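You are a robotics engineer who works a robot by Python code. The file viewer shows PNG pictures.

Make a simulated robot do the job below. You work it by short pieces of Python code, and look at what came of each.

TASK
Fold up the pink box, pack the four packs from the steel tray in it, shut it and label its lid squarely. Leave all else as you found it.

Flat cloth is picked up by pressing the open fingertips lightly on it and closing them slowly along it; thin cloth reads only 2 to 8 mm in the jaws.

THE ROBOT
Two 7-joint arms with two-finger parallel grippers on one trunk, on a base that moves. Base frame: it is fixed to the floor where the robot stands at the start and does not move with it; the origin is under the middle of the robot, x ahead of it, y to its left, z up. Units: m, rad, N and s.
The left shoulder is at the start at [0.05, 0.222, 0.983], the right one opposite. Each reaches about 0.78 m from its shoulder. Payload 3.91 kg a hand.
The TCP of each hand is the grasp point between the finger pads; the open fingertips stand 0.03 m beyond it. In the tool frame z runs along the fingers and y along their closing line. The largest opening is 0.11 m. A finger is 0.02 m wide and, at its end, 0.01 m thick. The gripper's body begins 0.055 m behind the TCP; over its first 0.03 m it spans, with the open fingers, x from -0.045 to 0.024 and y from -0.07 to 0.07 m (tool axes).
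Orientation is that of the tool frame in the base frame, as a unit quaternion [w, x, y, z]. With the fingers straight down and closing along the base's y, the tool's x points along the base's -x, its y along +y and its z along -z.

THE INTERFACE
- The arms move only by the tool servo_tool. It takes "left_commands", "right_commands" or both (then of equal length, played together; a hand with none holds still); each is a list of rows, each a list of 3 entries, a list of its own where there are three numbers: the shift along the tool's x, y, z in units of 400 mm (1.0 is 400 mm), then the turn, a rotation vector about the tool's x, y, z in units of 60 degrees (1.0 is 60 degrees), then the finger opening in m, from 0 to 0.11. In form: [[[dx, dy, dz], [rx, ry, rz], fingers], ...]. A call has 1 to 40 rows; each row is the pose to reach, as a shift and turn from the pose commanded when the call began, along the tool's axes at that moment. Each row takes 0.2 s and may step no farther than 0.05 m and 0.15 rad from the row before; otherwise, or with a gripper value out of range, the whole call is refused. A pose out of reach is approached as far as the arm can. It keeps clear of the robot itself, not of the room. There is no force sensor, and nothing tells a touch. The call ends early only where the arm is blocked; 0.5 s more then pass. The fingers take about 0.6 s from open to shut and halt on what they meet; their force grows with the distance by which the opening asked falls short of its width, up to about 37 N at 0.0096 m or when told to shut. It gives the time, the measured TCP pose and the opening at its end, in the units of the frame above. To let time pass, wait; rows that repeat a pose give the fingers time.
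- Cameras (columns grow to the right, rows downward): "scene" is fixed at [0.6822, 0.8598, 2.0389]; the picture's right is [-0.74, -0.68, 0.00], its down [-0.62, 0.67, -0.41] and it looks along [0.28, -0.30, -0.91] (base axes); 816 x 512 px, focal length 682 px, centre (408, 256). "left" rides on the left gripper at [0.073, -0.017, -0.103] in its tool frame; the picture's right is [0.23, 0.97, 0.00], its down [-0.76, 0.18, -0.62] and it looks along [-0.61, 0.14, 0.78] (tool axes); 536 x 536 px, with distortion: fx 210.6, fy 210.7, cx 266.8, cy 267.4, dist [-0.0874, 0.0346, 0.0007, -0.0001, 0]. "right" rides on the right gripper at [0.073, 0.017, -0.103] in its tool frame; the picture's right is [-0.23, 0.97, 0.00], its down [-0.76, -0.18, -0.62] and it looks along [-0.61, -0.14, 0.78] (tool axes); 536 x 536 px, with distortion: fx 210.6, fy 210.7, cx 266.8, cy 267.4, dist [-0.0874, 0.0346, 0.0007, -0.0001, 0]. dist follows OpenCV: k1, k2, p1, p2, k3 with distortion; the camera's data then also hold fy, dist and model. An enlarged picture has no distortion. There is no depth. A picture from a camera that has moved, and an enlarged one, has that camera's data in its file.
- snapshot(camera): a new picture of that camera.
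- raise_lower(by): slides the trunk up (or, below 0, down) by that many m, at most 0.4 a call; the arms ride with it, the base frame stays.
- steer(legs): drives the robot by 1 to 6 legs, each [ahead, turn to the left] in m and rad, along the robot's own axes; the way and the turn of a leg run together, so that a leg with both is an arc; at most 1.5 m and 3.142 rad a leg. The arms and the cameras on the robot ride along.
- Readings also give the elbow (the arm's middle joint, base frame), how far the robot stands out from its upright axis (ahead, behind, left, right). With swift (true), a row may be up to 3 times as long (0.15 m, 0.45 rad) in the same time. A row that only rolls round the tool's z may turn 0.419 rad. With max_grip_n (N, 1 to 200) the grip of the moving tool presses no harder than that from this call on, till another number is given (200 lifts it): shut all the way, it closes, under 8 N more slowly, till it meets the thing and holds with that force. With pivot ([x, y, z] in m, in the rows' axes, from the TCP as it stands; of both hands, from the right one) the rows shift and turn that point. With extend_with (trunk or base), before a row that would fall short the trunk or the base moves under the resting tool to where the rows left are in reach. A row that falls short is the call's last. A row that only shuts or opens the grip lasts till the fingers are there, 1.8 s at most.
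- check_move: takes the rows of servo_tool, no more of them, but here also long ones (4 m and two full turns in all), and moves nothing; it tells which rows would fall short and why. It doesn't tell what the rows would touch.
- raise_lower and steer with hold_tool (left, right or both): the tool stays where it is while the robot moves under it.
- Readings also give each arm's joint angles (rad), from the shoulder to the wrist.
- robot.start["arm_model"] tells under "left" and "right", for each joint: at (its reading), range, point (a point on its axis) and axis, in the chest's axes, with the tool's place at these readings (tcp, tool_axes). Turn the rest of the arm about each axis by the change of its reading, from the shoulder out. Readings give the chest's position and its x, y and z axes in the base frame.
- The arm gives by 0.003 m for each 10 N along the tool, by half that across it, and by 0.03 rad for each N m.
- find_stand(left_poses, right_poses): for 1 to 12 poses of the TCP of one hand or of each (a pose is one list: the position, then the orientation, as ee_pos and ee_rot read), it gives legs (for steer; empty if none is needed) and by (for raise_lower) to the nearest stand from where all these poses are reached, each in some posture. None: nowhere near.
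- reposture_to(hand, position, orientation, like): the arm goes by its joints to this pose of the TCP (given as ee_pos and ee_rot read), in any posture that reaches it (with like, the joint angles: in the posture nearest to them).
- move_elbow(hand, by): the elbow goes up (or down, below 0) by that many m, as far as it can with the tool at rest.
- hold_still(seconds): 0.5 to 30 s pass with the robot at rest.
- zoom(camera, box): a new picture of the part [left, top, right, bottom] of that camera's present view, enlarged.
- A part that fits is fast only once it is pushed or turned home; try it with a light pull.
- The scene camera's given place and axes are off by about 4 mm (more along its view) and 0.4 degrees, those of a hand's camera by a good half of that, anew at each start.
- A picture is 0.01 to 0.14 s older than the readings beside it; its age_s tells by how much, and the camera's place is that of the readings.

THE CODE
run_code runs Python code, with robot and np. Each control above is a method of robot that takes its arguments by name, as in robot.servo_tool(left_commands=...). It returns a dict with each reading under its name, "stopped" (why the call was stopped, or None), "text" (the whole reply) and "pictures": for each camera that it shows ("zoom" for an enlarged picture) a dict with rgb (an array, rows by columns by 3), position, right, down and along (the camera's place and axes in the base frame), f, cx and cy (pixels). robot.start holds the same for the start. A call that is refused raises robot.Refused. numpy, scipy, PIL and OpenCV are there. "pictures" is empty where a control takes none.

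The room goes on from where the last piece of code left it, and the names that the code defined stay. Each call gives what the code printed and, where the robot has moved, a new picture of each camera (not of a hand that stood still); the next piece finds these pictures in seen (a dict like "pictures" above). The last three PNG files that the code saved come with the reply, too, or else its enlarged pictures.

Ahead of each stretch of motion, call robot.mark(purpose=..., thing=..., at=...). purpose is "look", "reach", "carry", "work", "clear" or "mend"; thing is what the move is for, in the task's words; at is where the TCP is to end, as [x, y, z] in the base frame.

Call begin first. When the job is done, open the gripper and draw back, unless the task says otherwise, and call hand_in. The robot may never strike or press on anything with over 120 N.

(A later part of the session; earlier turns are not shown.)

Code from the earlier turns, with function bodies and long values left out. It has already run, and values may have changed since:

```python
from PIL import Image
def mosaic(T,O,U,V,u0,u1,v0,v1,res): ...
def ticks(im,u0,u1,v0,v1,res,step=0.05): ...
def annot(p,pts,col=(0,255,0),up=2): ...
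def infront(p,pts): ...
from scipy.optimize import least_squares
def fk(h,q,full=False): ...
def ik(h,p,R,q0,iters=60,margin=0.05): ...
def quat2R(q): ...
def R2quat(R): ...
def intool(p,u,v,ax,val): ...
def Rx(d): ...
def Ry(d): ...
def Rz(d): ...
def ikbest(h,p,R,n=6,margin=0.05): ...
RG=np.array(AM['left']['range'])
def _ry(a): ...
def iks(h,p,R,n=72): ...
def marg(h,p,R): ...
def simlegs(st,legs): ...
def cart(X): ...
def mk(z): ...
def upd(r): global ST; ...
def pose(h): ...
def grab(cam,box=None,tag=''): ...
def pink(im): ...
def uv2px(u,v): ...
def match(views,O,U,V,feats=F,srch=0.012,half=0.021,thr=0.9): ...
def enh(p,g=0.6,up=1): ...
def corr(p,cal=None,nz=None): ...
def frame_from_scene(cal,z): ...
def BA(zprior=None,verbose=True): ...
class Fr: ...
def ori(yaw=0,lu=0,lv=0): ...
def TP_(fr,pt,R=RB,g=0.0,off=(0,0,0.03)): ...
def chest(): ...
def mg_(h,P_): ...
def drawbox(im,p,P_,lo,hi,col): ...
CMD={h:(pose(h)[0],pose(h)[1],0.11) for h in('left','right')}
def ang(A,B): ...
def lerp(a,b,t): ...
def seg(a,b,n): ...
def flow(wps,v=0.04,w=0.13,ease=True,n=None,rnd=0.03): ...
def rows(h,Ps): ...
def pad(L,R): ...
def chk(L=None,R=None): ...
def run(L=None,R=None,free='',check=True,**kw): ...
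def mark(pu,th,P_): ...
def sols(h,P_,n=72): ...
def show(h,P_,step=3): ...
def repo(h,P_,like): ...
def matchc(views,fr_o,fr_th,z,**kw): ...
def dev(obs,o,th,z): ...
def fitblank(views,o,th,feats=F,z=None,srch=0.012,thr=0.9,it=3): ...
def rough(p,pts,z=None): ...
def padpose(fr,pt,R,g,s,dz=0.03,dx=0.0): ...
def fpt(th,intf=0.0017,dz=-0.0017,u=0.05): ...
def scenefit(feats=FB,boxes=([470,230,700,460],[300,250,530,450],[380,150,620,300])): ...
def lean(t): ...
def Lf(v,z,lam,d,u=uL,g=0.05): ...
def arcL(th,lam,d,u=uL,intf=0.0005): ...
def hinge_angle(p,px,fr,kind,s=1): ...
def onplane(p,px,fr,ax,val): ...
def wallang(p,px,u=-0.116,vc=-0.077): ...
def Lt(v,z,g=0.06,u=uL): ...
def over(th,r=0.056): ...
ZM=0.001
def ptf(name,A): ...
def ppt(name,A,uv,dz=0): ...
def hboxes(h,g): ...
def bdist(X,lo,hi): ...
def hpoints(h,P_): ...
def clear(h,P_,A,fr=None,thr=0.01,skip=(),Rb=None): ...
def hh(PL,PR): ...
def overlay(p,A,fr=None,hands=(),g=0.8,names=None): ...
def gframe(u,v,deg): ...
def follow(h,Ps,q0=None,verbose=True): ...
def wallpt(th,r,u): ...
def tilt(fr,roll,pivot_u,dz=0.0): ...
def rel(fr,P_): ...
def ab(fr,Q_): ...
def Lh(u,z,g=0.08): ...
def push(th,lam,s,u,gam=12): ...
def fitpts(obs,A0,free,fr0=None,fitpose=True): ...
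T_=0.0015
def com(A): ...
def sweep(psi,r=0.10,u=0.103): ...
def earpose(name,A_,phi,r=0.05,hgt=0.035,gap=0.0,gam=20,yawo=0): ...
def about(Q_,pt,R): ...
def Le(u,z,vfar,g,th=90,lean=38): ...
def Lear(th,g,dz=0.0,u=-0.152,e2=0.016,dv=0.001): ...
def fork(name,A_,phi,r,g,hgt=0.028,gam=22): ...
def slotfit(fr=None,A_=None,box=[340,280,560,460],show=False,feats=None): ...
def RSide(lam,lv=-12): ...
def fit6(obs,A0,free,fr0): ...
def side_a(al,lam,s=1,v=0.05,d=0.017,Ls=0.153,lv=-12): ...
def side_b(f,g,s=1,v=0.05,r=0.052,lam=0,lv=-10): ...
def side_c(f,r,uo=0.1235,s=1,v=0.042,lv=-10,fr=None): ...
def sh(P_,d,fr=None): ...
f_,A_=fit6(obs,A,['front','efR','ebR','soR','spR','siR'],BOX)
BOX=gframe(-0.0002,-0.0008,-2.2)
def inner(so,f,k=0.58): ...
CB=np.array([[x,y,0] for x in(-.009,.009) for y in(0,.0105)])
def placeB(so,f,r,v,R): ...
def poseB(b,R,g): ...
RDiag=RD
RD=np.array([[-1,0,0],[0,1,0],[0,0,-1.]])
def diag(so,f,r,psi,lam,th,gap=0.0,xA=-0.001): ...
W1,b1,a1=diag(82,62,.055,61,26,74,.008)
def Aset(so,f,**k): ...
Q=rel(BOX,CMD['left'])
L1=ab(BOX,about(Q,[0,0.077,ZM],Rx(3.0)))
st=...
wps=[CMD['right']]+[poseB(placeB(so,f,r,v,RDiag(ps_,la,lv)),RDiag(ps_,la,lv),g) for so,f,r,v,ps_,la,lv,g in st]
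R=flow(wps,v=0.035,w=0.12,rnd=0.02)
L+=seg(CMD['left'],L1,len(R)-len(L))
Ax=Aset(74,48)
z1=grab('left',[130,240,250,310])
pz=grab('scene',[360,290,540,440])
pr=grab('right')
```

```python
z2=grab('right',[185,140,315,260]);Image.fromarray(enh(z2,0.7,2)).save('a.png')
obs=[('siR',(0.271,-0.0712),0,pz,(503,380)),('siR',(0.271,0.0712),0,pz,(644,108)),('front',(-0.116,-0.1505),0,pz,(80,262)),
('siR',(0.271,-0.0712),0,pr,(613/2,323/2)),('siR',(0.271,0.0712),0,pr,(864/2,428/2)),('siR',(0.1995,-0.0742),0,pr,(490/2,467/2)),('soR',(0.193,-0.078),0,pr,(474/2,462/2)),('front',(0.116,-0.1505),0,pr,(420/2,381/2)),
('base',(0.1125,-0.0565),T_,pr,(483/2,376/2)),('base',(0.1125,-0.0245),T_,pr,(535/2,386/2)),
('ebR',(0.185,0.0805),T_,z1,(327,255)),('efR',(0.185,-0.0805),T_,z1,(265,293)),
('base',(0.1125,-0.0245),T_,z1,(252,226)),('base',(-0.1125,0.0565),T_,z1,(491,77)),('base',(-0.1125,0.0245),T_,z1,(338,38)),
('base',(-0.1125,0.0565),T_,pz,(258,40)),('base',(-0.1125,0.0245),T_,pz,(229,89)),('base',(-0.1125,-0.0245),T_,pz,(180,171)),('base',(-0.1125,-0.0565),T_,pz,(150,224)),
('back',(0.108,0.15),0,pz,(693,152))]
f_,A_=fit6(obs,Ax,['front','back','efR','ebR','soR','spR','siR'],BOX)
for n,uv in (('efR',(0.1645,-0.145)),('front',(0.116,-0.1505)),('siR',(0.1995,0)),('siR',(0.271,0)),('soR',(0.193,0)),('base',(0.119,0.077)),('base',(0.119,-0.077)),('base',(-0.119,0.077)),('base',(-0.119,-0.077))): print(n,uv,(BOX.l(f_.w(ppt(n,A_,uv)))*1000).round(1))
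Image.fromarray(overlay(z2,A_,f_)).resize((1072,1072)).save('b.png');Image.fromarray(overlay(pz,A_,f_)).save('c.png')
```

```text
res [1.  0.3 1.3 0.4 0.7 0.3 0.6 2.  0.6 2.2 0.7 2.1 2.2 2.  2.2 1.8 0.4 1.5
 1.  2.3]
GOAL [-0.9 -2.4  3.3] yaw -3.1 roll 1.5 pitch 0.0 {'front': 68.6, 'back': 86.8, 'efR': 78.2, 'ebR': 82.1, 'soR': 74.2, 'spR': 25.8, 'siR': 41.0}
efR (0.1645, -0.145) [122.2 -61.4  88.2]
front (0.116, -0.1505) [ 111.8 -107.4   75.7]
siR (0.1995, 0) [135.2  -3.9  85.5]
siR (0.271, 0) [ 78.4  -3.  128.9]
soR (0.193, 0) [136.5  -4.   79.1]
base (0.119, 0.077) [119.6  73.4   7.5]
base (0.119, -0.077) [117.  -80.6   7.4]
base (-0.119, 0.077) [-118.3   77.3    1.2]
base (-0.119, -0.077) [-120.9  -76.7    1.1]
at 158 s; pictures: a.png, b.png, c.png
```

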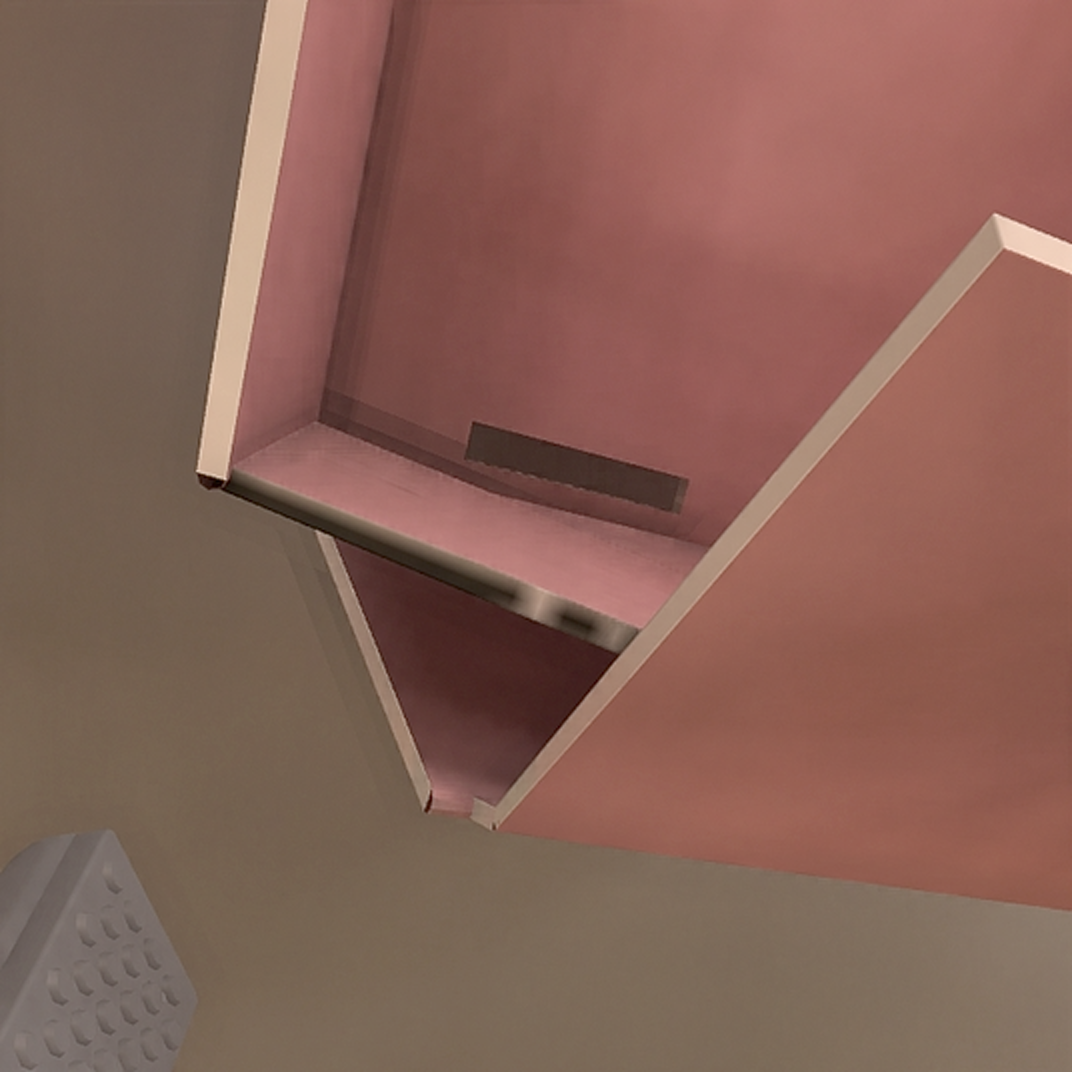

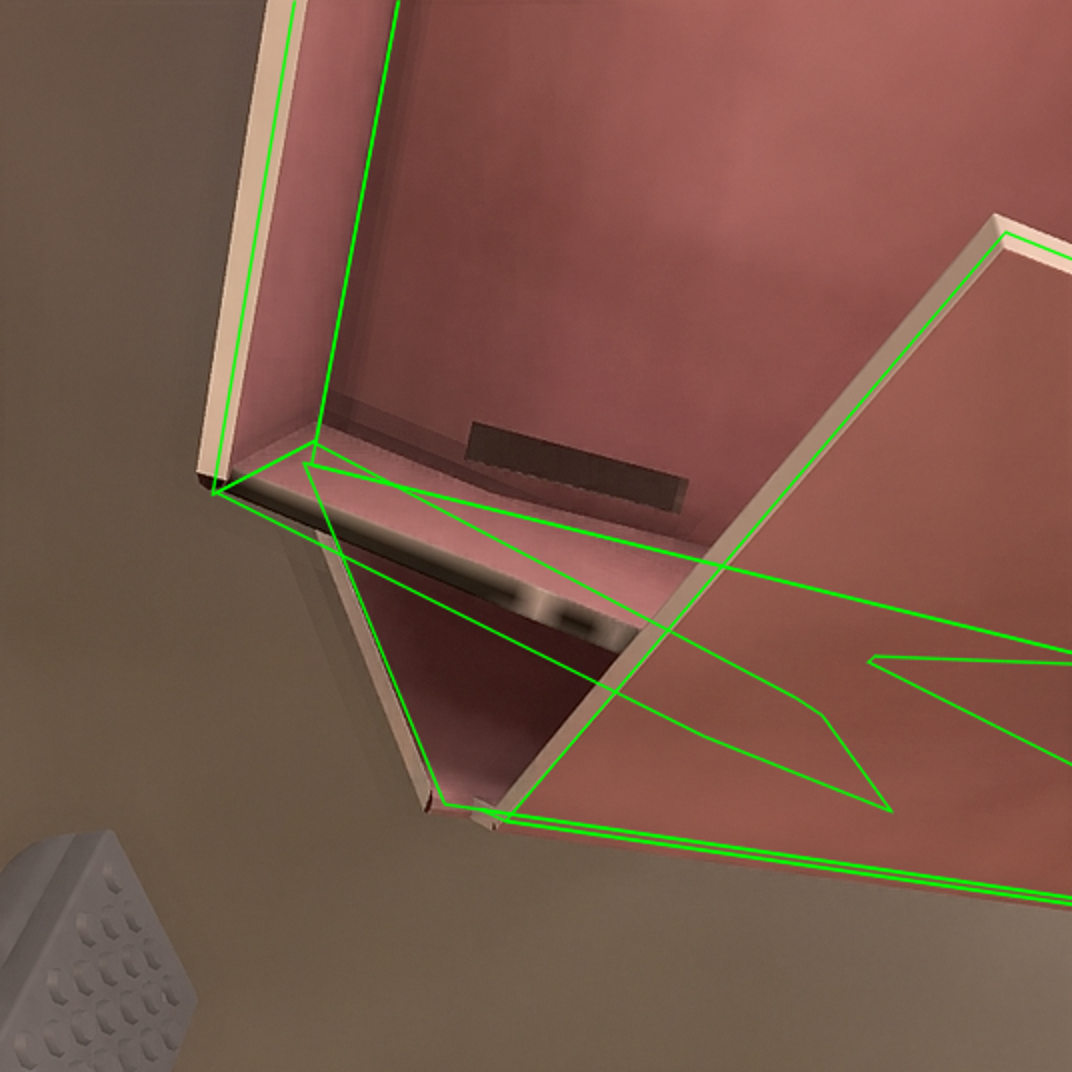

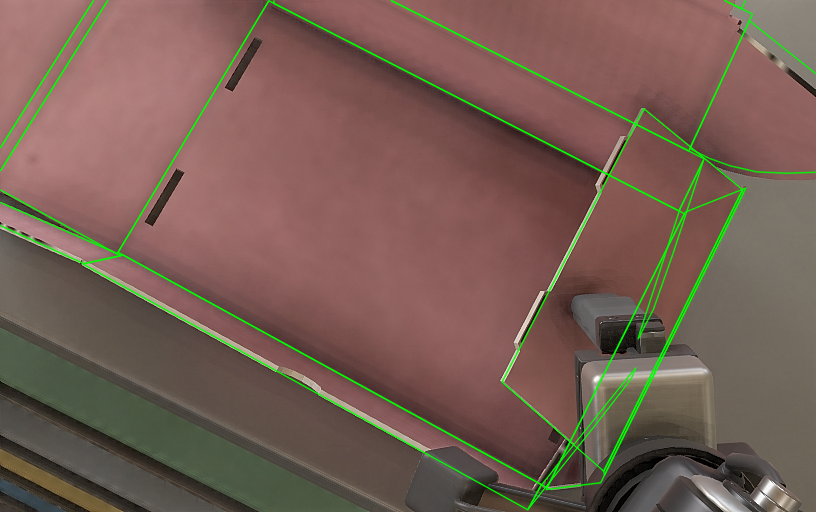

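```python
BOX=gframe(-0.0009,-0.0024,-3.1)
def rollpath(keys,P0,fr0,nsub=12):
    """keys: so,f,lam,th,gap,xA,roll,dr,dv ; returns poses (one per key) with B rolling without slip"""
    out=[];b=fr0.l(P0[0]+P0[1]@[0,P0[2]/2,0.03]);R=fr0.R.T@P0[1];x=np.array([58.,P0[2]]);kp=np.array(keys[0],float)
    for k in keys[1:]:
        k=np.array(k,float)
        for i in range(1,nsub+1):
            a=kp+(k-kp)*(i-1)/nsub;c=kp+(k-kp)*i/nsub
            H0,t0,n0=inner(a[0],a[1]);H,t,n=inner(c[0],c[1])
            def place(psi):
                Rn=RDiag(psi,c[2]);C=CB@Rn.T;w=np.exp(-(C@n-(C@n).min())/0.0004);w/=w.sum();j=w@CB
                q=b+R@j;r=(q-H0)@t0+k[7]/nsub;v=q[1]+k[8]/nsub
                bb=H+t*r+[0,v,0]-Rn@j;bb=bb+n*(0.0015-((bb+C-H)@n).min());return Rn,bb,r
            def res(x):
                Rn,bb,_=place(x[0]);aa=bb-Rn[:,1]*x[1];z=min(aa[2],0.072) if c[2]>90-c[3]+1 else 0.072
                K=np.array([0.1175,-0.0785-z/np.tan(np.radians(c[3])),z]);q=(K-aa)@Rn
                return [q[1]-c[4],-q[0]-c[5]]
            x=least_squares(res,x,x_scale=[1,.001]).x;R,b,r=place(x[0])
        kp=k;fr=tilt(BOX,k[6],-0.125);P_=TP_(fr,b,R,min(x[1],0.11),off=(0,min(x[1],0.11)/2,0.03));out.append(P_)
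        Ax=Aset(k[0],k[1],front=k[3],efR=86,ebR=88)
        print(k[:4],'psi',x[0].round(1),'g',x[1].round(4),'r',round(r,4),'B',(b*1000).round(1),'A',((b-R[:,1]*x[1])*1000).round(1),clear('right',P_,Ax,fr,thr=0.004),'eartop gap',round(1000*((inner(k[0],k[1])[0]-ppt('efR',Ax,(0.1645,-0.145)))@inner(k[0],k[1])[2]-0.0015),1))
    return out
keys=[(74.2,51,25,68.5,0.016,-0.028,1.5,0,0),(75,52,27,68.5,0.014,-0.010,1.4,0,-0.001),(76,53,27,69,0.003,-0.003,1.3,0,0),(79,57,27,78,0,-0.001,1.0,0,0),(84,64,26,84,0,0,0.5,0,0),(87.5,75,22,86,0,0,0.1,-0.001,0),(88,90,16,86,0,0,0,-0.001,0),(88,103,10,86.5,0,0,0,-0.001,0),(88,116,5,86.5,0,0,0,0,0)]
RP=rollpath(keys,CMD['right'],f_)
chk(None,RP)
```

```text
[75.  52.  27.  68.5] psi 72.8 g 0.1056 r 0.0524 B [103.9 -26.  112.3] A [ 131.7 -115.9   64.4] ['siR/tip+:1'] eartop gap 6.1
[76. 53. 27. 69.] psi 76.8 g 0.0935 r 0.0523 B [102.2 -26.6 111.9] A [ 121.2 -107.7   69.4] ['front/tip-:4', 'siR/tip+:1'] eartop gap 5.4
[79. 57. 27. 78.] psi 71.3 g 0.0807 r 0.0523 B [ 95.6 -25.8 109.6] A [118.6 -93.9  73. ] ['front/tip-:1', 'efR/tip-:2', 'siR/tip+:1'] eartop gap 6.3
[84. 64. 26. 84.] psi 61.9 g 0.0776 r 0.0524 B [ 84.7 -24.4 104.7] A [117.5 -85.9  70.7] ['front/tip-:1', 'efR/tip-:1', 'soR/tip-:2', 'siR/tip+:1'] eartop gap 6.2
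[87.5 75.  22.  86. ] psi 55.2 g 0.0783 r 0.0513 B [ 76.1 -23.5  95. ] A [117.5 -83.1  65.6] ['front/tip-:1', 'efR/tip-:1', 'soR/tip-:0', 'siR/tip+:1'] eartop gap 5.8
[88. 90. 16. 86.] psi 53.4 g 0.0769 r 0.0431 B [ 73.4 -23.3  81. ] A [117.5 -82.7  59.8] ['front/tip-:1', 'efR/tip-:1', 'soR/tip-:1', 'siR/tip+:1'] eartop gap 5.8
[ 88.  103.   10.   86.5] psi 53.8 g 0.0741 r 0.0349 B [ 74.4 -23.3  72.4] A [117.5 -82.1  59.6] ['front/tip-:1', 'efR/tip-:1', 'soR/tip-:0', 'siR/tip+:1'] eartop gap 6.1
[ 88.  116.    5.   86.5] psi 55.0 g 0.0722 r 0.0349 B [ 76.3 -23.1  64.1] A [117.5 -82.   57.8] ['front/tip-:1', 'efR/tip-:1', 'soR/tip-:-0', 'siR/tip+:1'] eartop gap 5.7
check: 8 rows; every row is in reach
at 158 s; pictures: scene
```

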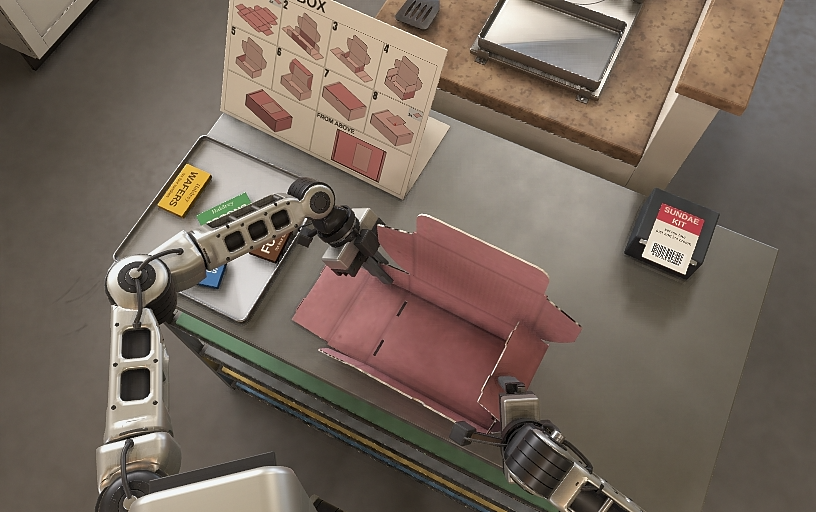

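```python
keys=[(74.2,51,25,68.5,0.016,-0.028,1.5,0,0),(75,53,30,68.5,0.013,-0.016,1.4,0,0),(76,55,34,69,0.003,-0.005,1.3,0,0),(79,59,35,77,0,-0.002,1.0,0,0),(84,66,33,84,0,0,0.5,0,0),(87.5,77,26,86,0,0,0.1,-0.001,0),(88,90,18,86,0,0,0,-0.001,0),(88,103,11,86.5,0,0,0,-0.001,0),(88,116,5,86.5,0,0,0,0,0)]
RP=rollpath(keys,CMD['right'],f_)
print([round(mg_('right',P_),2) for P_ in RP]);print([round(ang(a[1],b[1]),3) for a,b in zip([CMD['right']]+RP,RP)]);print(RG)
try: chk(None,RP)
except Exception as e: print(e)
```

```text
[75.  53.  30.  68.5] psi 67.7 g 0.1062 r 0.0523 B [103.1 -24.2 111.5] A [ 138.  -109.3   58.4] ['siR/tip+:1'] eartop gap 5.8
[76. 55. 34. 69.] psi 73.7 g 0.0968 r 0.0523 B [100.8 -25.1 110.4] A [ 123.3 -102.2   56.2] ['front/tip-:4', 'siR/tip+:1'] eartop gap 4.8
[79. 59. 35. 77.] psi 69.5 g 0.087 r 0.0523 B [ 94.4 -24.5 108. ] A [119.4 -91.2  58.1] ['front/tip-:1', 'efR/tip-:1', 'siR/tip+:1'] eartop gap 5.4
[84. 66. 33. 84.] psi 61.1 g 0.0834 r 0.0523 B [ 83.7 -23.3 103. ] A [117.5 -84.6  57.6] ['front/tip-:1', 'efR/tip-:1', 'soR/tip-:1', 'siR/tip+:1'] eartop gap 6.1
[87.5 77.  26.  86. ] psi 55.0 g 0.0815 r 0.0513 B [ 75.5 -22.5  93.1] A [117.5 -82.5  57.4] ['front/tip-:1', 'efR/tip-:1', 'soR/tip-:0', 'siR/tip+:1'] eartop gap 5.9
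[88. 90. 18. 86.] psi 53.8 g 0.0784 r 0.043 B [ 73.5 -22.3  81. ] A [117.5 -82.5  56.8] ['front/tip-:1', 'efR/tip-:1', 'soR/tip-:0', 'siR/tip+:1'] eartop gap 5.8
[ 88.  103.   11.   86.5] psi 54.3 g 0.075 r 0.0348 B [ 74.5 -22.3  72.5] A [117.5 -82.1  58.1] ['front/tip-:1', 'efR/tip-:1', 'soR/tip-:-0', 'siR/tip+:2'] eartop gap 6.1
[ 88.  116.    5.   86.5] psi 55.5 g 0.073 r 0.0348 B [ 76.3 -22.1  64.2] A [117.5 -82.   57.8] ['front/tip-:1', 'efR/tip-:1', 'soR/tip-:-0', 'siR/tip+:1'] eartop gap 5.7
[np.float64(0.06), np.float64(0.03), np.float64(0.04), np.float64(0.09), np.float64(0.19), np.float64(0.3), np.float64(0.4), np.float64(0.49)]
[np.float64(0.2), np.float64(0.127), np.float64(0.077), np.float64(0.149), np.float64(0.159), np.float64(0.14), np.float64(0.122), np.float64(0.107)]
[[-1.15192  2.96706]
 [-0.40143  2.56563]
 [-2.56563  2.56563]
 [ 0.03491  2.51327]
 [-2.86234  2.86234]
 [-2.00713  2.00713]
 [-3.00197  3.00197]]
check: 8 rows; every row is in reach
at 158 s; pictures: scene
```

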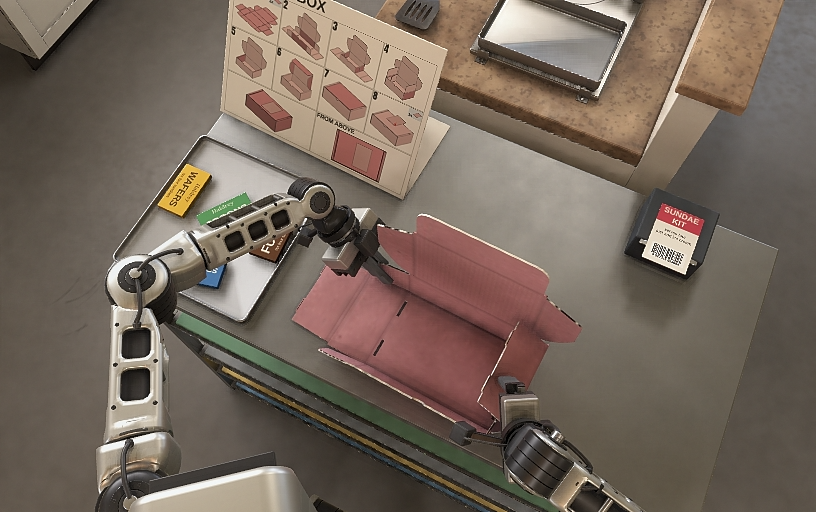

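```python
keys=[(74.2,51,25,68.5,0.016,-0.028,1.5,0,0),(75,53,29,68.5,0.013,-0.016,1.4,0,0),(76,55,32,69,0.004,-0.005,1.3,0,0),(79,59,33,77,0,-0.002,1.0,0,0),(83.5,66,31.5,83.5,0,0,0.5,0,0),(87,77,26,86,0,0,0.1,-0.001,0)]
RP=rollpath(keys,CMD['right'],f_)
def gfix(Ps,g0,keep=-1):
    """avoid opening changes under 3 mm; the pad on tool side keep stays put"""
    out=[]
    for p,Rm,g in Ps:
        gn=g0 if abs(g-g0)<0.0016 else (g if abs(g-g0)>=0.0032 else g0+np.sign(g-g0)*0.0032)
        out.append((p+Rm[:,1]*keep*(g-gn)/2,Rm,float(gn)));g0=gn
    return out
a=lerp(CMD['right'],RP[0],0.5);R=[(a[0],a[1],RP[0][2])]+RP
R=R[:4]+[lerp(R[3],R[4],0.5)]+[R[4],lerp(R[4],R[5],0.5),R[5]]
R=gfix(R,CMD['right'][2]);print([round(p[2],4) for p in R])
mark('work','front wall and right side wall of the pink box',R[-1]);r=run(R=R,free='')
Ax=Aset(87,77,front=86,efR=88,ebR=88)
z1=grab('left',[130,240,250,310]);pz=grab('scene',[360,290,540,440]);z2=grab('right',[175,140,345,290])
Image.fromarray(overlay(z1,Ax,g=0.6)).save('a.png');Image.fromarray(enh(z2,0.7,2)).save('b.png');Image.fromarray(overlay(pz,Ax)).save('c.png')
```

```text
[75.  53.  29.  68.5] psi 67.9 g 0.1058 r 0.0523 B [103.1 -24.3 111.6] A [ 137.9 -110.    60.3] ['siR/tip+:1'] eartop gap 5.8
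[76. 55. 32. 69.] psi 73.9 g 0.0971 r 0.0523 B [100.8 -25.2 110.4] A [ 123.6 -104.3   58.9] ['siR/tip+:1'] eartop gap 4.8
[79. 59. 33. 77.] psi 69.7 g 0.0858 r 0.0523 B [ 94.4 -24.5 108. ] A [119.4 -92.   61.3] ['front/tip-:1', 'efR/tip-:1', 'siR/tip+:1'] eartop gap 5.4
[83.5 66.  31.5 83.5] psi 61.9 g 0.0823 r 0.0523 B [ 84.4 -23.4 103. ] A [117.5 -85.3  59.9] ['front/tip-:1', 'efR/tip-:1', 'soR/tip-:2', 'siR/tip+:1'] eartop gap 6.0
[87. 77. 26. 86.] psi 55.5 g 0.081 r 0.0513 B [ 76.2 -22.5  93.1] A [117.5 -82.5  57.6] ['front/tip-:1', 'efR/tip-:1', 'soR/tip-:-0', 'siR/tip+:1'] eartop gap 6.0
[0.1058, 0.1058, 0.0971, 0.0858, 0.0826, 0.0826, 0.0826, 0.0826]
check: 8 rows; every row is in reach
t 159.5 stopped None ["right joints allow a turn about the tool's z of: [0.873, -5.585]"]
left tip [-155.8   75.    14.9] err [-0.9  1.4  5.8] [  6. -18.  -4.] g 0.0021 q [ 1.46  0.72 -1.68  1.22  2.24 -1.13 -1.3 ]
right tip [ 96.6 -52.5  75.7] err [ 0.3 -0.5 -0.4] [-0. -1.  2.] g 0.0825 q [ 1.25  0.81 -1.22  2.32  1.13 -1.52  2.46]
at 160 s; pictures: scene, right, a.png, b.png, c.png
```

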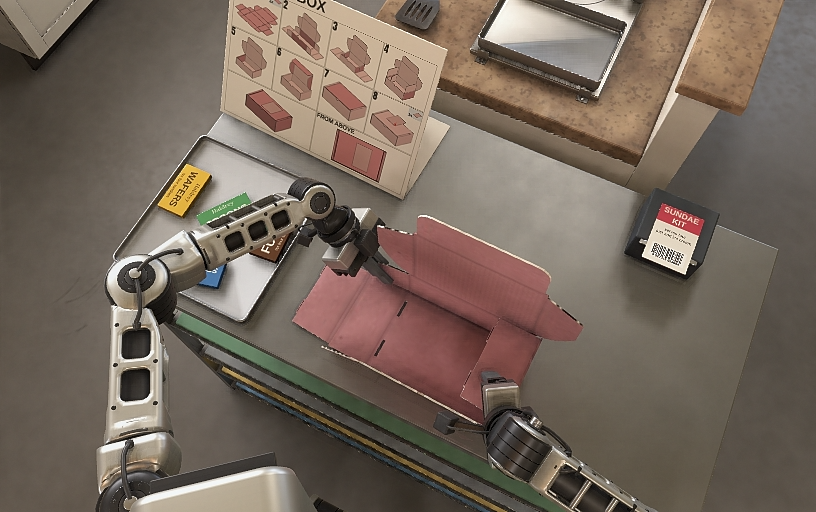

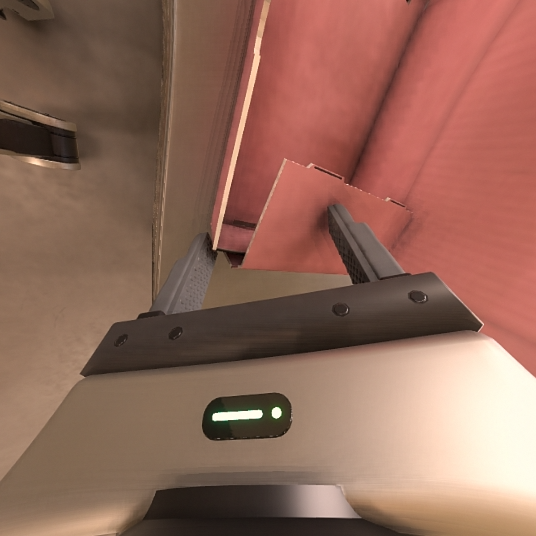

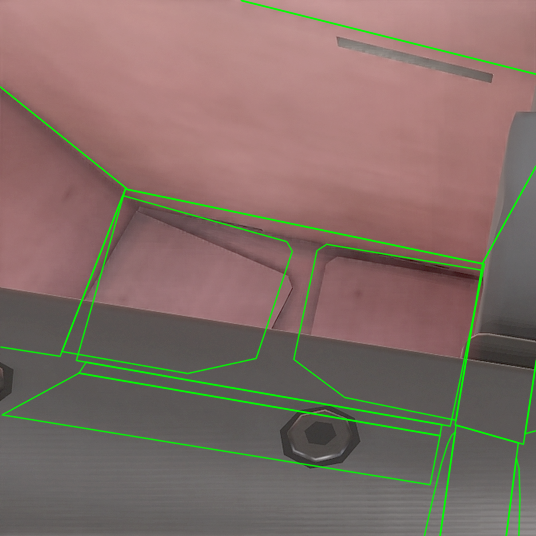

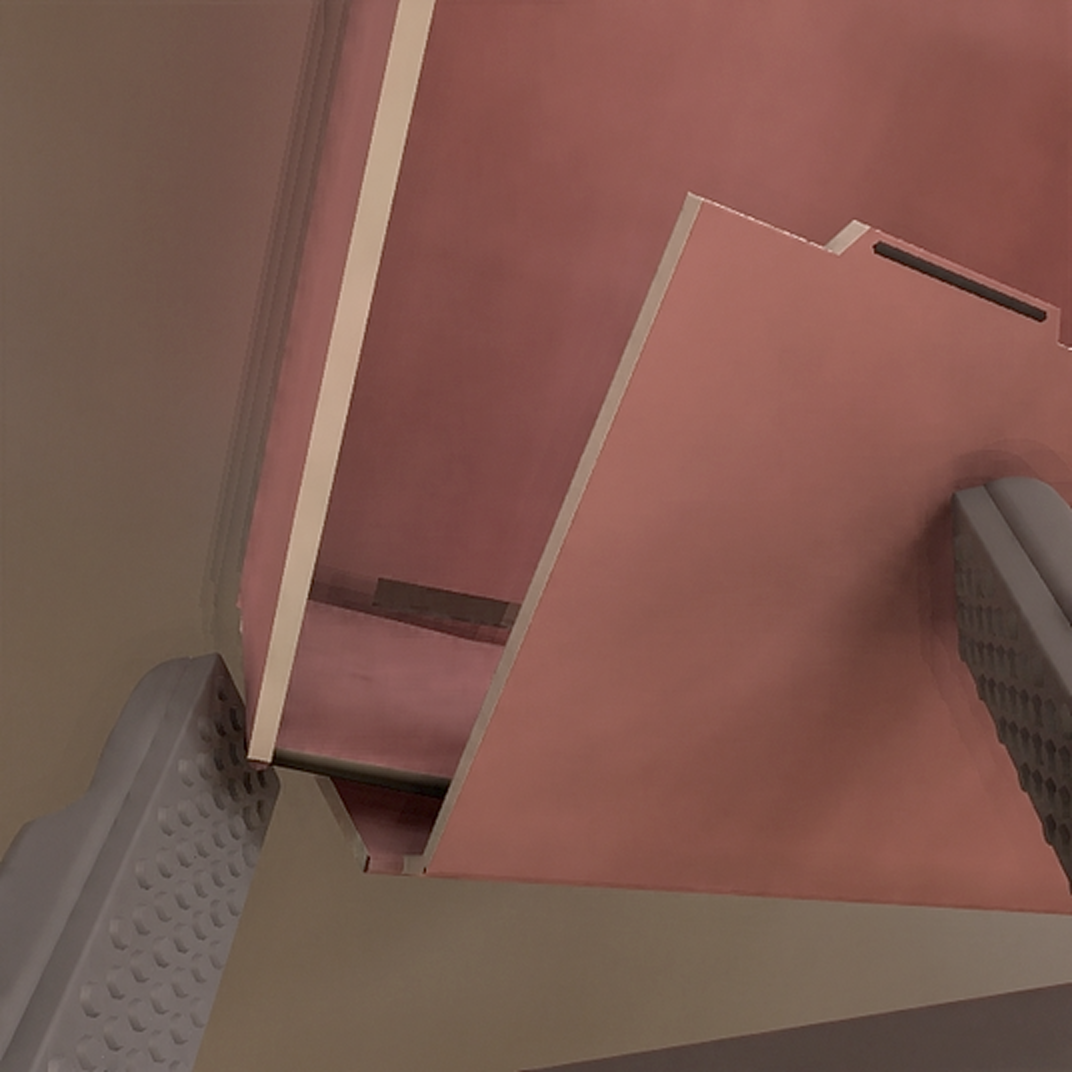

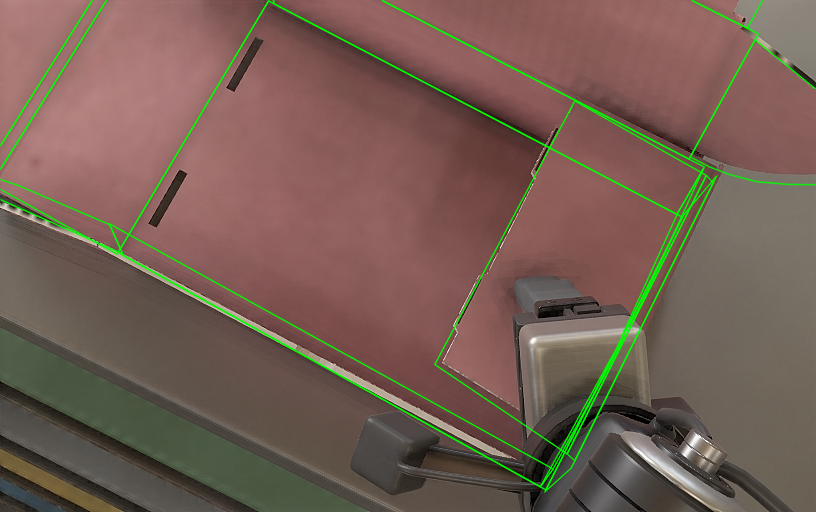

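```python
obs=[('siR',(0.271,-0.0712),0,pz,(443,362)),('front',(-0.116,-0.1505),0,pz,(97,244)),
('siR',(0.271,-0.0712),0,z2,(696/2,196/2)),('siR',(0.1995,-0.0742),0,z2,(418/2,866/2)),('soR',(0.193,-0.078),0,z2,(362/2,860/2)),('front',(0.116,-0.1505),0,z2,(261/2,759/2)),
('base',(0.1125,-0.0565),T_,z2,(377/2,590/2)),('base',(0.119,-0.078),-T_,z2,(241/2,625/2)),
('ebR',(0.185,0.0805),T_,z1,(337,257)),('efR',(0.185,-0.0805),T_,z1,(288,276)),
('base',(0.1125,-0.0245),T_,z1,(262,230)),('base',(-0.1125,0.0565),T_,z1,(492,78)),('base',(-0.1125,0.0245),T_,z1,(338,42)),
('base',(-0.1125,0.0565),T_,pz,(259,40)),('base',(-0.1125,0.0245),T_,pz,(230,89)),('base',(-0.1125,-0.0245),T_,pz,(183,172)),('base',(-0.1125,-0.0565),T_,pz,(153,225)),
('siR',(0.274,0.056),0,pz,(555,128)),('siR',(0.274,0.0245),0,pz,(532,175))]
f_,A_=fit6(obs,Ax,['front','efR','ebR','soR','spR','siR'],BOX)
for n,uv in (('efR',(0.1645,-0.145)),('front',(0.116,-0.1505)),('siR',(0.1995,0)),('siR',(0.271,0)),('soR',(0.193,-0.078)),('base',(0.119,0.077)),('base',(0.119,-0.077)),('base',(-0.119,0.077)),('base',(-0.119,-0.077))): print(n,uv,(BOX.l(f_.w(ppt(n,A_,uv)))*1000).round(1))
Image.fromarray(overlay(z2,A_,f_)).resize((1072,1072)).save('b.png');Image.fromarray(overlay(pz,A_,f_)).save('c.png');Image.fromarray(overlay(z1,A_,f_,g=0.6)).save('a.png')
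P0=CMD['right'];print('A in fitted',f_.l(P0[0]+P0[1]@[0,-P0[2]/2,0.03]).round(4),'B',f_.l(P0[0]+P0[1]@[0,P0[2]/2,0.03]).round(4),clear('right',P0,A_,f_))
```

```text
res [0.5 0.9 1.8 0.6 0.3 1.3 2.1 1.9 0.6 0.4 1.  1.8 2.3 2.1 0.5 1.4 0.6 4.3
 1.9]
GOAL [-0.3  0.8  1.2] yaw -2.0 roll 1.8 pitch 1.1 {'front': 78.4, 'efR': 78.8, 'ebR': 86.1, 'soR': 85.1, 'spR': 26.1, 'siR': 58.3}
efR (0.1645, -0.145) [124.3 -40.1  81.4]
front (0.116, -0.1505) [115.9 -87.8  76. ]
siR (0.1995, 0) [120.8   3.9  85.8]
siR (0.271, 0) [50.1  2.3 96.5]
soR (0.193, -0.078) [124.9 -73.9  78.2]
base (0.119, 0.077) [117.9  82.4   7.4]
base (0.119, -0.077) [120.8 -71.6   4.4]
base (-0.119, 0.077) [-1.20e+02  7.79e+01 -1.00e-01]
base (-0.119, -0.077) [-117.   -76.    -3.1]
A in fitted [ 0.117  -0.0868  0.0549] B [ 0.0772 -0.0242  0.0911] ['front/tip-:-1', 'front/fin-:8', 'efR/tip-:-1', 'efR/fin-:10', 'soR/tip-:2', 'siR/tip+:0']
at 160 s; pictures: b.png, c.png, a.png
```

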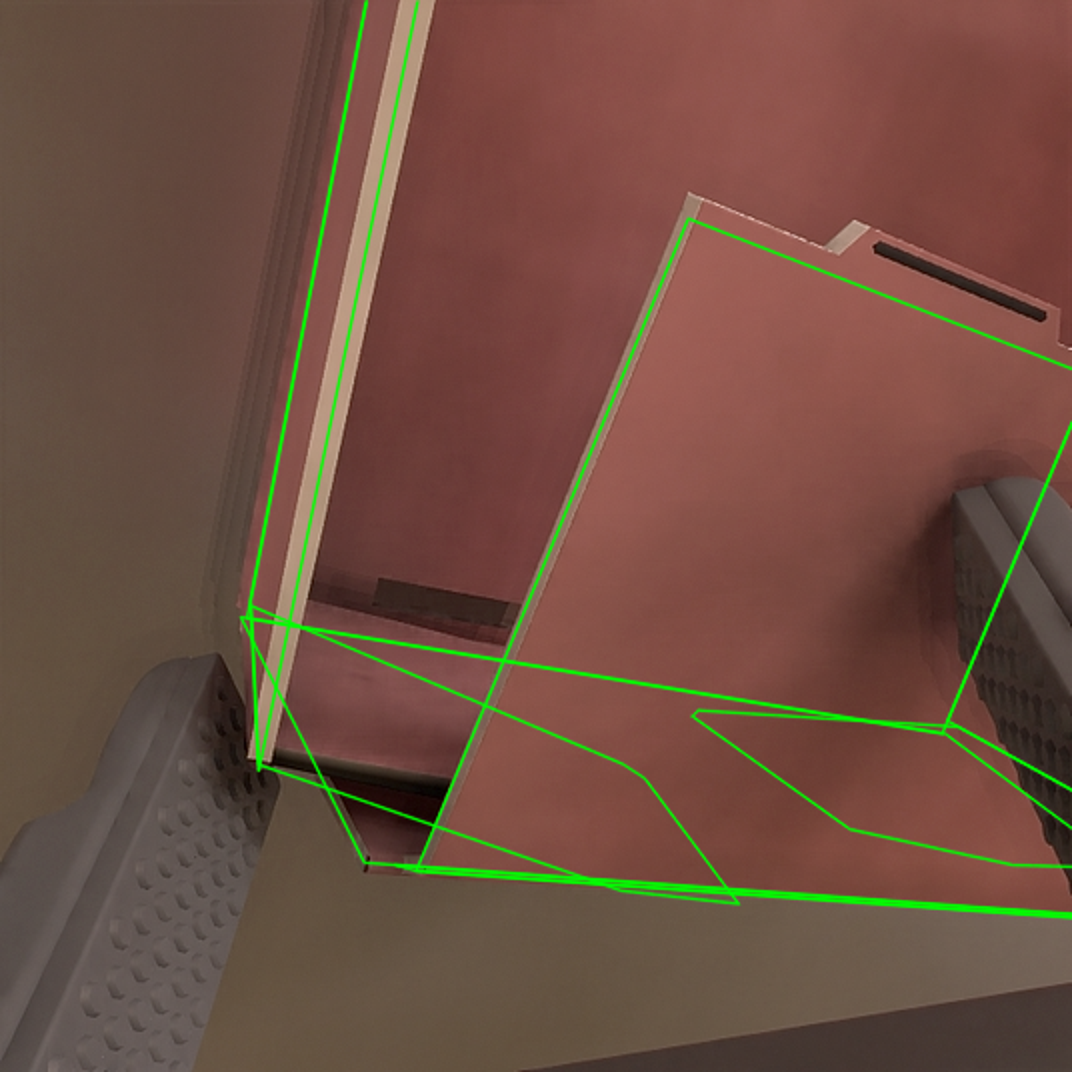

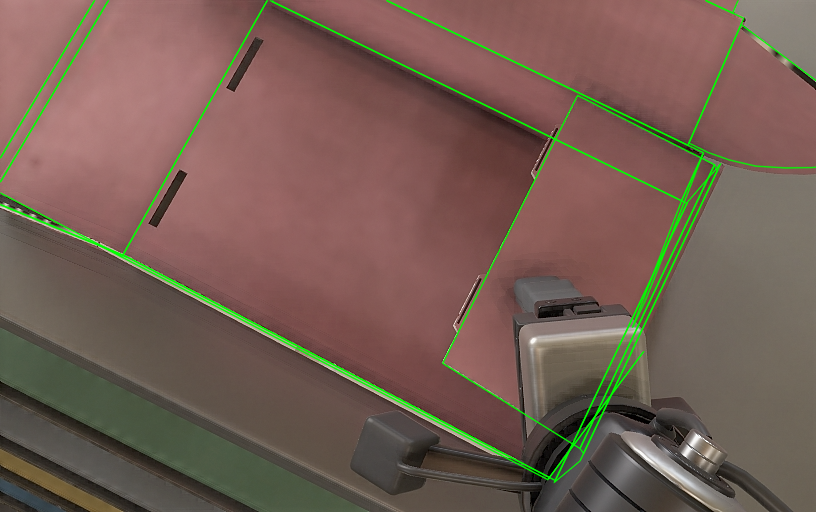

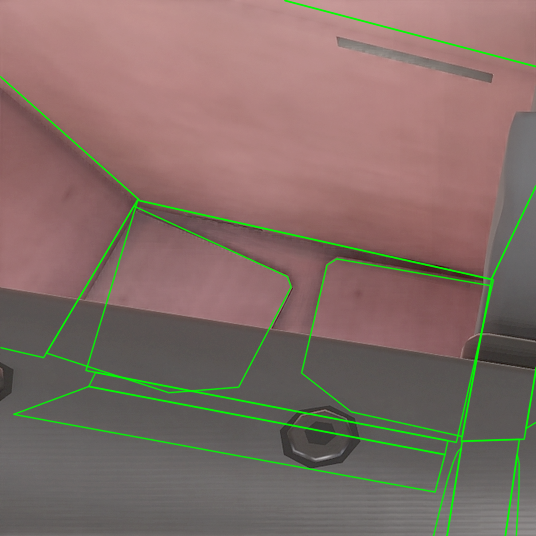

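```python
BOX=gframe(-0.0003,0.0003,-2.05)
keys=[(85,79.5,26,81.5,0,0,1.6,0,0),(86,81,23,87.5,0,0,1.3,0,0),(87,91,17,88,0,0,0.7,-0.0005,0),(87.5,103,10,87.5,0,0,0.2,-0.001,0),(87.5,116,4,87,0,0,0,-0.001,0)]
RP=rollpath(keys,CMD['right'],f_)
R=gfix(RP,CMD['right'][2]);print([round(p[2],4) for p in R],[round(ang(a[1],b[1]),3) for a,b in zip([CMD['right']]+R,R)])
print([(BOX.l(p+Rm[:,2]*0.03)*1000).round(1) for p,Rm,g in [CMD['right']]+R])
```

```text
[86.  81.  23.  87.5] psi 53.5 g 0.0774 r 0.0525 B [ 75.2 -23.8  89.6] A [117.5 -81.1  59.4] ['front/tip-:1', 'efR/tip-:1', 'soR/tip-:-1', 'siR/tip+:1'] eartop gap 7.3
[87. 91. 17. 88.] psi 51.9 g 0.0756 r 0.0428 B [ 72.9 -23.7  80.3] A [117.5 -80.5  58.2] ['front/tip-:1', 'efR/tip-:1', 'soR/tip-:-2', 'siR/tip+:1'] eartop gap 7.3
[ 87.5 103.   10.   87.5] psi 52.5 g 0.0736 r 0.0368 B [ 73.3 -23.6  72. ] A [117.5 -81.1  59.2] ['front/tip-:1', 'efR/tip-:1', 'soR/tip-:-1', 'spR/tip-:4', 'siR/tip+:1'] eartop gap 6.7
[ 87.5 116.    4.   87. ] psi 54.9 g 0.0713 r 0.0358 B [ 76.1 -23.3  63.7] A [117.  -81.5  58.7] ['front/tip-:0', 'efR/tip-:0', 'soR/tip-:-1', 'spR/tip-:3', 'siR/tip+:2'] eartop gap 5.8
[0.0774, 0.0742, 0.0742, 0.071] [np.float64(0.084), np.float64(0.103), np.float64(0.117), np.float64(0.111)]
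[array([ 94.9, -56.4,  76.1]), array([ 94.6, -52.5,  79.5]), array([ 94.7, -52.6,  71.7]), array([ 95. , -52.1,  66.4]), array([ 96.6, -52.6,  61.2])]
at 160 s; pictures: none, as the robot has not moved
```

```python
R=[sh(R[0],[0,-0.0015,-0.001]),sh(R[0],[0,-0.0012,-0.002]),sh(R[1],[0,-0.001,0]),sh(R[2],[0,-0.0005,0]),R[3]]
mark('work','right side wall of the pink box',R[-1]);r=run(R=R,free='')
Ax=Aset(87.5,116,front=87,efR=88,ebR=88)
z1=grab('left',[130,240,250,310]);pz=grab('scene',[360,290,540,440]);z2=grab('right',[175,140,345,290])
Image.fromarray(overlay(z1,Ax,g=0.6)).save('a.png');Image.fromarray(enh(z2,0.7,2)).save('b.png');Image.fromarray(overlay(pz,Ax)).save('c.png')
```

```text
check: 5 rows; every row is in reach
t 160.9 stopped None ["right joints allow a turn about the tool's z of: [0.698, -5.236]"]
left tip [-154.9   75.8   13. ] err [-0.7  2.   4.1] [  7. -10.  -1.] g 0.0021 q [ 1.46  0.72 -1.68  1.22  2.23 -1.13 -1.28]
right tip [ 96.3 -52.5  63.2] err [-0.3  0.   2. ] [3. 1. 7.] g 0.0708 q [ 1.33  0.61 -1.26  1.99  1.41 -1.75  2.33]
at 161 s; pictures: scene, right, a.png, b.png, c.png
```

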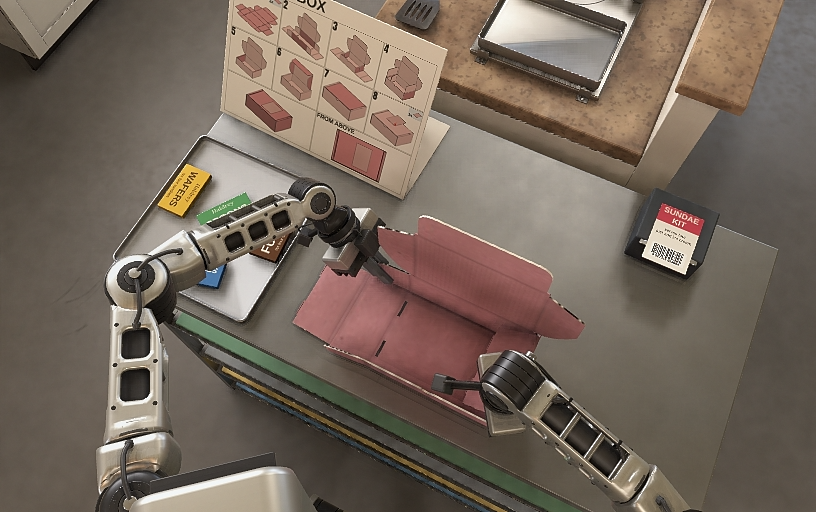

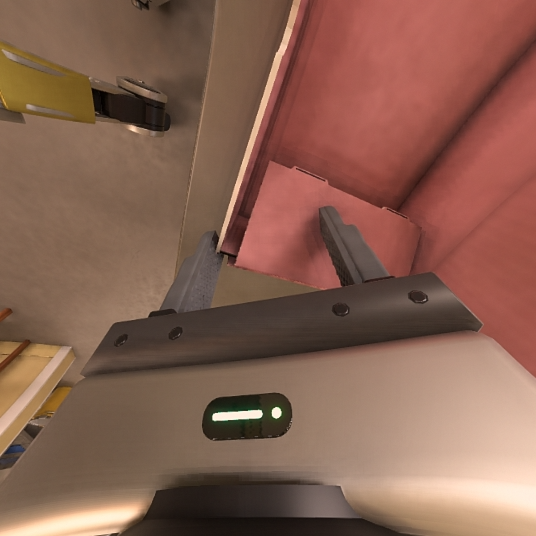

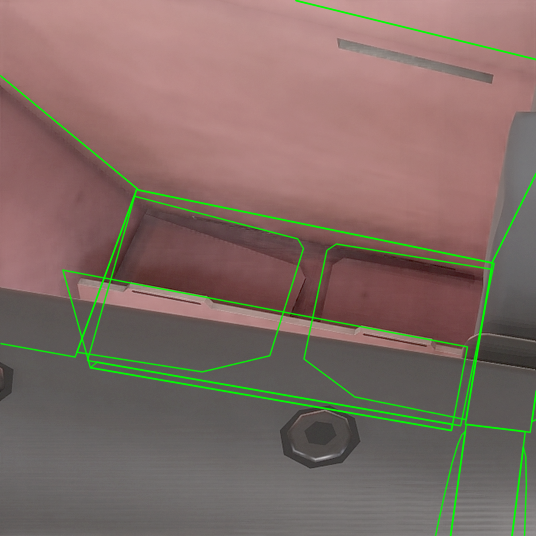

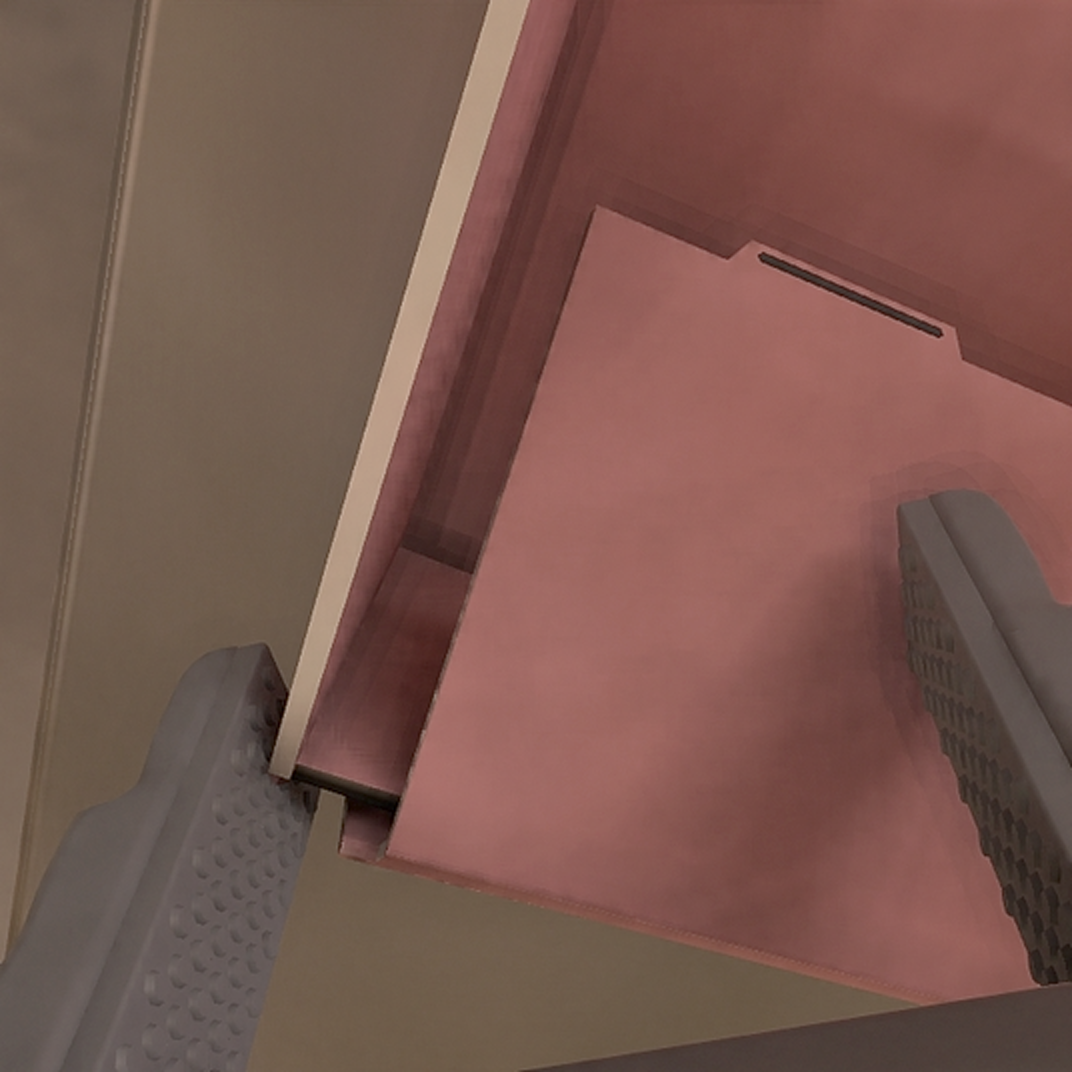

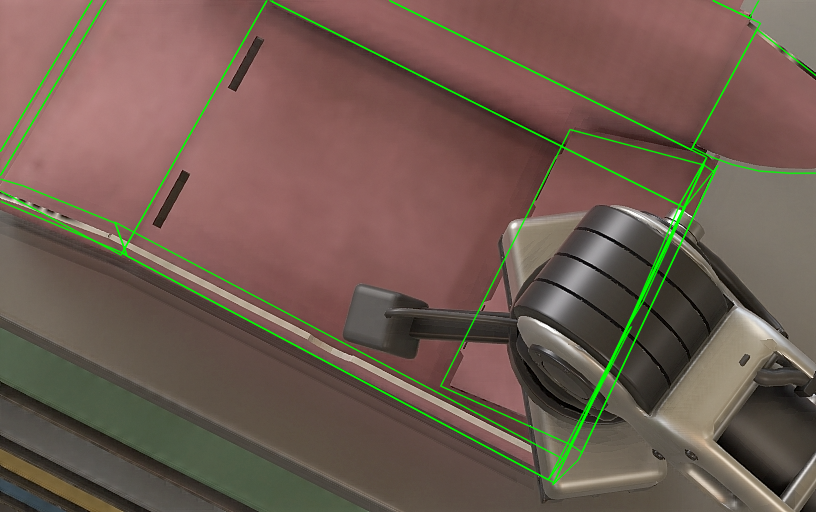

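```python
obs=[('siR',(0.271,-0.0712),0,pz,(450,385)),('front',(-0.116,-0.1505),0,pz,(108,236)),
('siR',(0.271,-0.0712),-T_,z2,(597/2,207/2)),('siR',(0.1995,-0.0742),-T_,z2,(386/2,855/2)),('soR',(0.193,-0.078),0,z2,(342/2,848/2)),('front',(0.116,-0.1505),0,z2,(281/2,776/2)),
('efR',(0.1175,-0.0805),T_,z2,(402/2,548/2)),('siR',(0.271,-0.0712),0,z1,(80,284)),
('ebR',(0.185,0.0805),T_,z1,(345,251)),('efR',(0.185,-0.0805),T_,z1,(300,266)),
('base',(-0.1125,0.0565),T_,z1,(492,79)),('base',(-0.1125,0.0245),T_,z1,(338,43)),
('base',(-0.1125,0.0565),T_,pz,(260,38)),('base',(-0.1125,0.0245),T_,pz,(232,90)),('base',(-0.1125,-0.0245),T_,pz,(186,172)),('base',(-0.1125,-0.0565),T_,pz,(156,226)),
('back',(0.108,0.15),0,pz,(694,147))]
f_,A_=fit6(obs,Ax,['front','back','efR','ebR','soR','spR','siR'],BOX)
for n,uv in (('efR',(0.1645,-0.145)),('front',(0.116,-0.1505)),('siR',(0.1995,0)),('siR',(0.271,0)),('soR',(0.193,-0.078)),('base',(0.119,0.077)),('base',(0.119,-0.077)),('base',(-0.119,0.077)),('base',(-0.119,-0.077))): print(n,uv,(BOX.l(f_.w(ppt(n,A_,uv)))*1000).round(1))
Image.fromarray(overlay(z2,A_,f_)).resize((1072,1072)).save('b.png');Image.fromarray(overlay(pz,A_,f_)).save('c.png');Image.fromarray(overlay(z1,A_,f_,g=0.6)).save('a.png')
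P0=pose('right')+(0.071,);print('A in fitted',f_.l(P0[0]+P0[1]@[0,-P0[2]/2,0.03]).round(4),'B',f_.l(P0[0]+P0[1]@[0,P0[2]/2,0.03]).round(4),clear('right',P0,A_,f_))
```

```text
res [0.1 1.5 0.8 0.5 0.3 0.9 1.2 3.6 0.3 1.6 2.3 2.5 1.3 1.  1.2 0.7 0.9]
GOAL [1.4 1.7 1.8] yaw -1.3 roll 0.6 pitch 0.7 {'front': 81.8, 'back': 89.5, 'efR': 76.0, 'ebR': 81.0, 'soR': 87.8, 'spR': 41.3, 'siR': 77.7}
efR (0.1645, -0.145) [129.1 -37.9  77.6]
front (0.116, -0.1505) [118.  -85.4  75.7]
siR (0.1995, 0) [118.6   2.   83. ]
siR (0.271, 0) [55.1  1.6 50.1]
soR (0.193, -0.078) [123.7 -75.9  77.1]
base (0.119, 0.077) [119.7  79.9   4.9]
base (0.119, -0.077) [121.6 -74.1   3.1]
base (-0.119, 0.077) [-118.3   76.9    2.5]
base (-0.119, -0.077) [-116.4  -77.     0.8]
A in fitted [ 0.1147 -0.0835  0.0586] B [ 0.0743 -0.0253  0.0635] ['front/tip-:-4', 'front/fin-:9', 'efR/tip-:-4', 'soR/tip-:-1', 'soR/fin-:8', 'spR/tip-:3', 'spR/fin-:7', 'siR/tip+:0', 'siR/tip-:6', 'siR/fin-:7']
at 161 s; pictures: b.png, c.png, a.png
```

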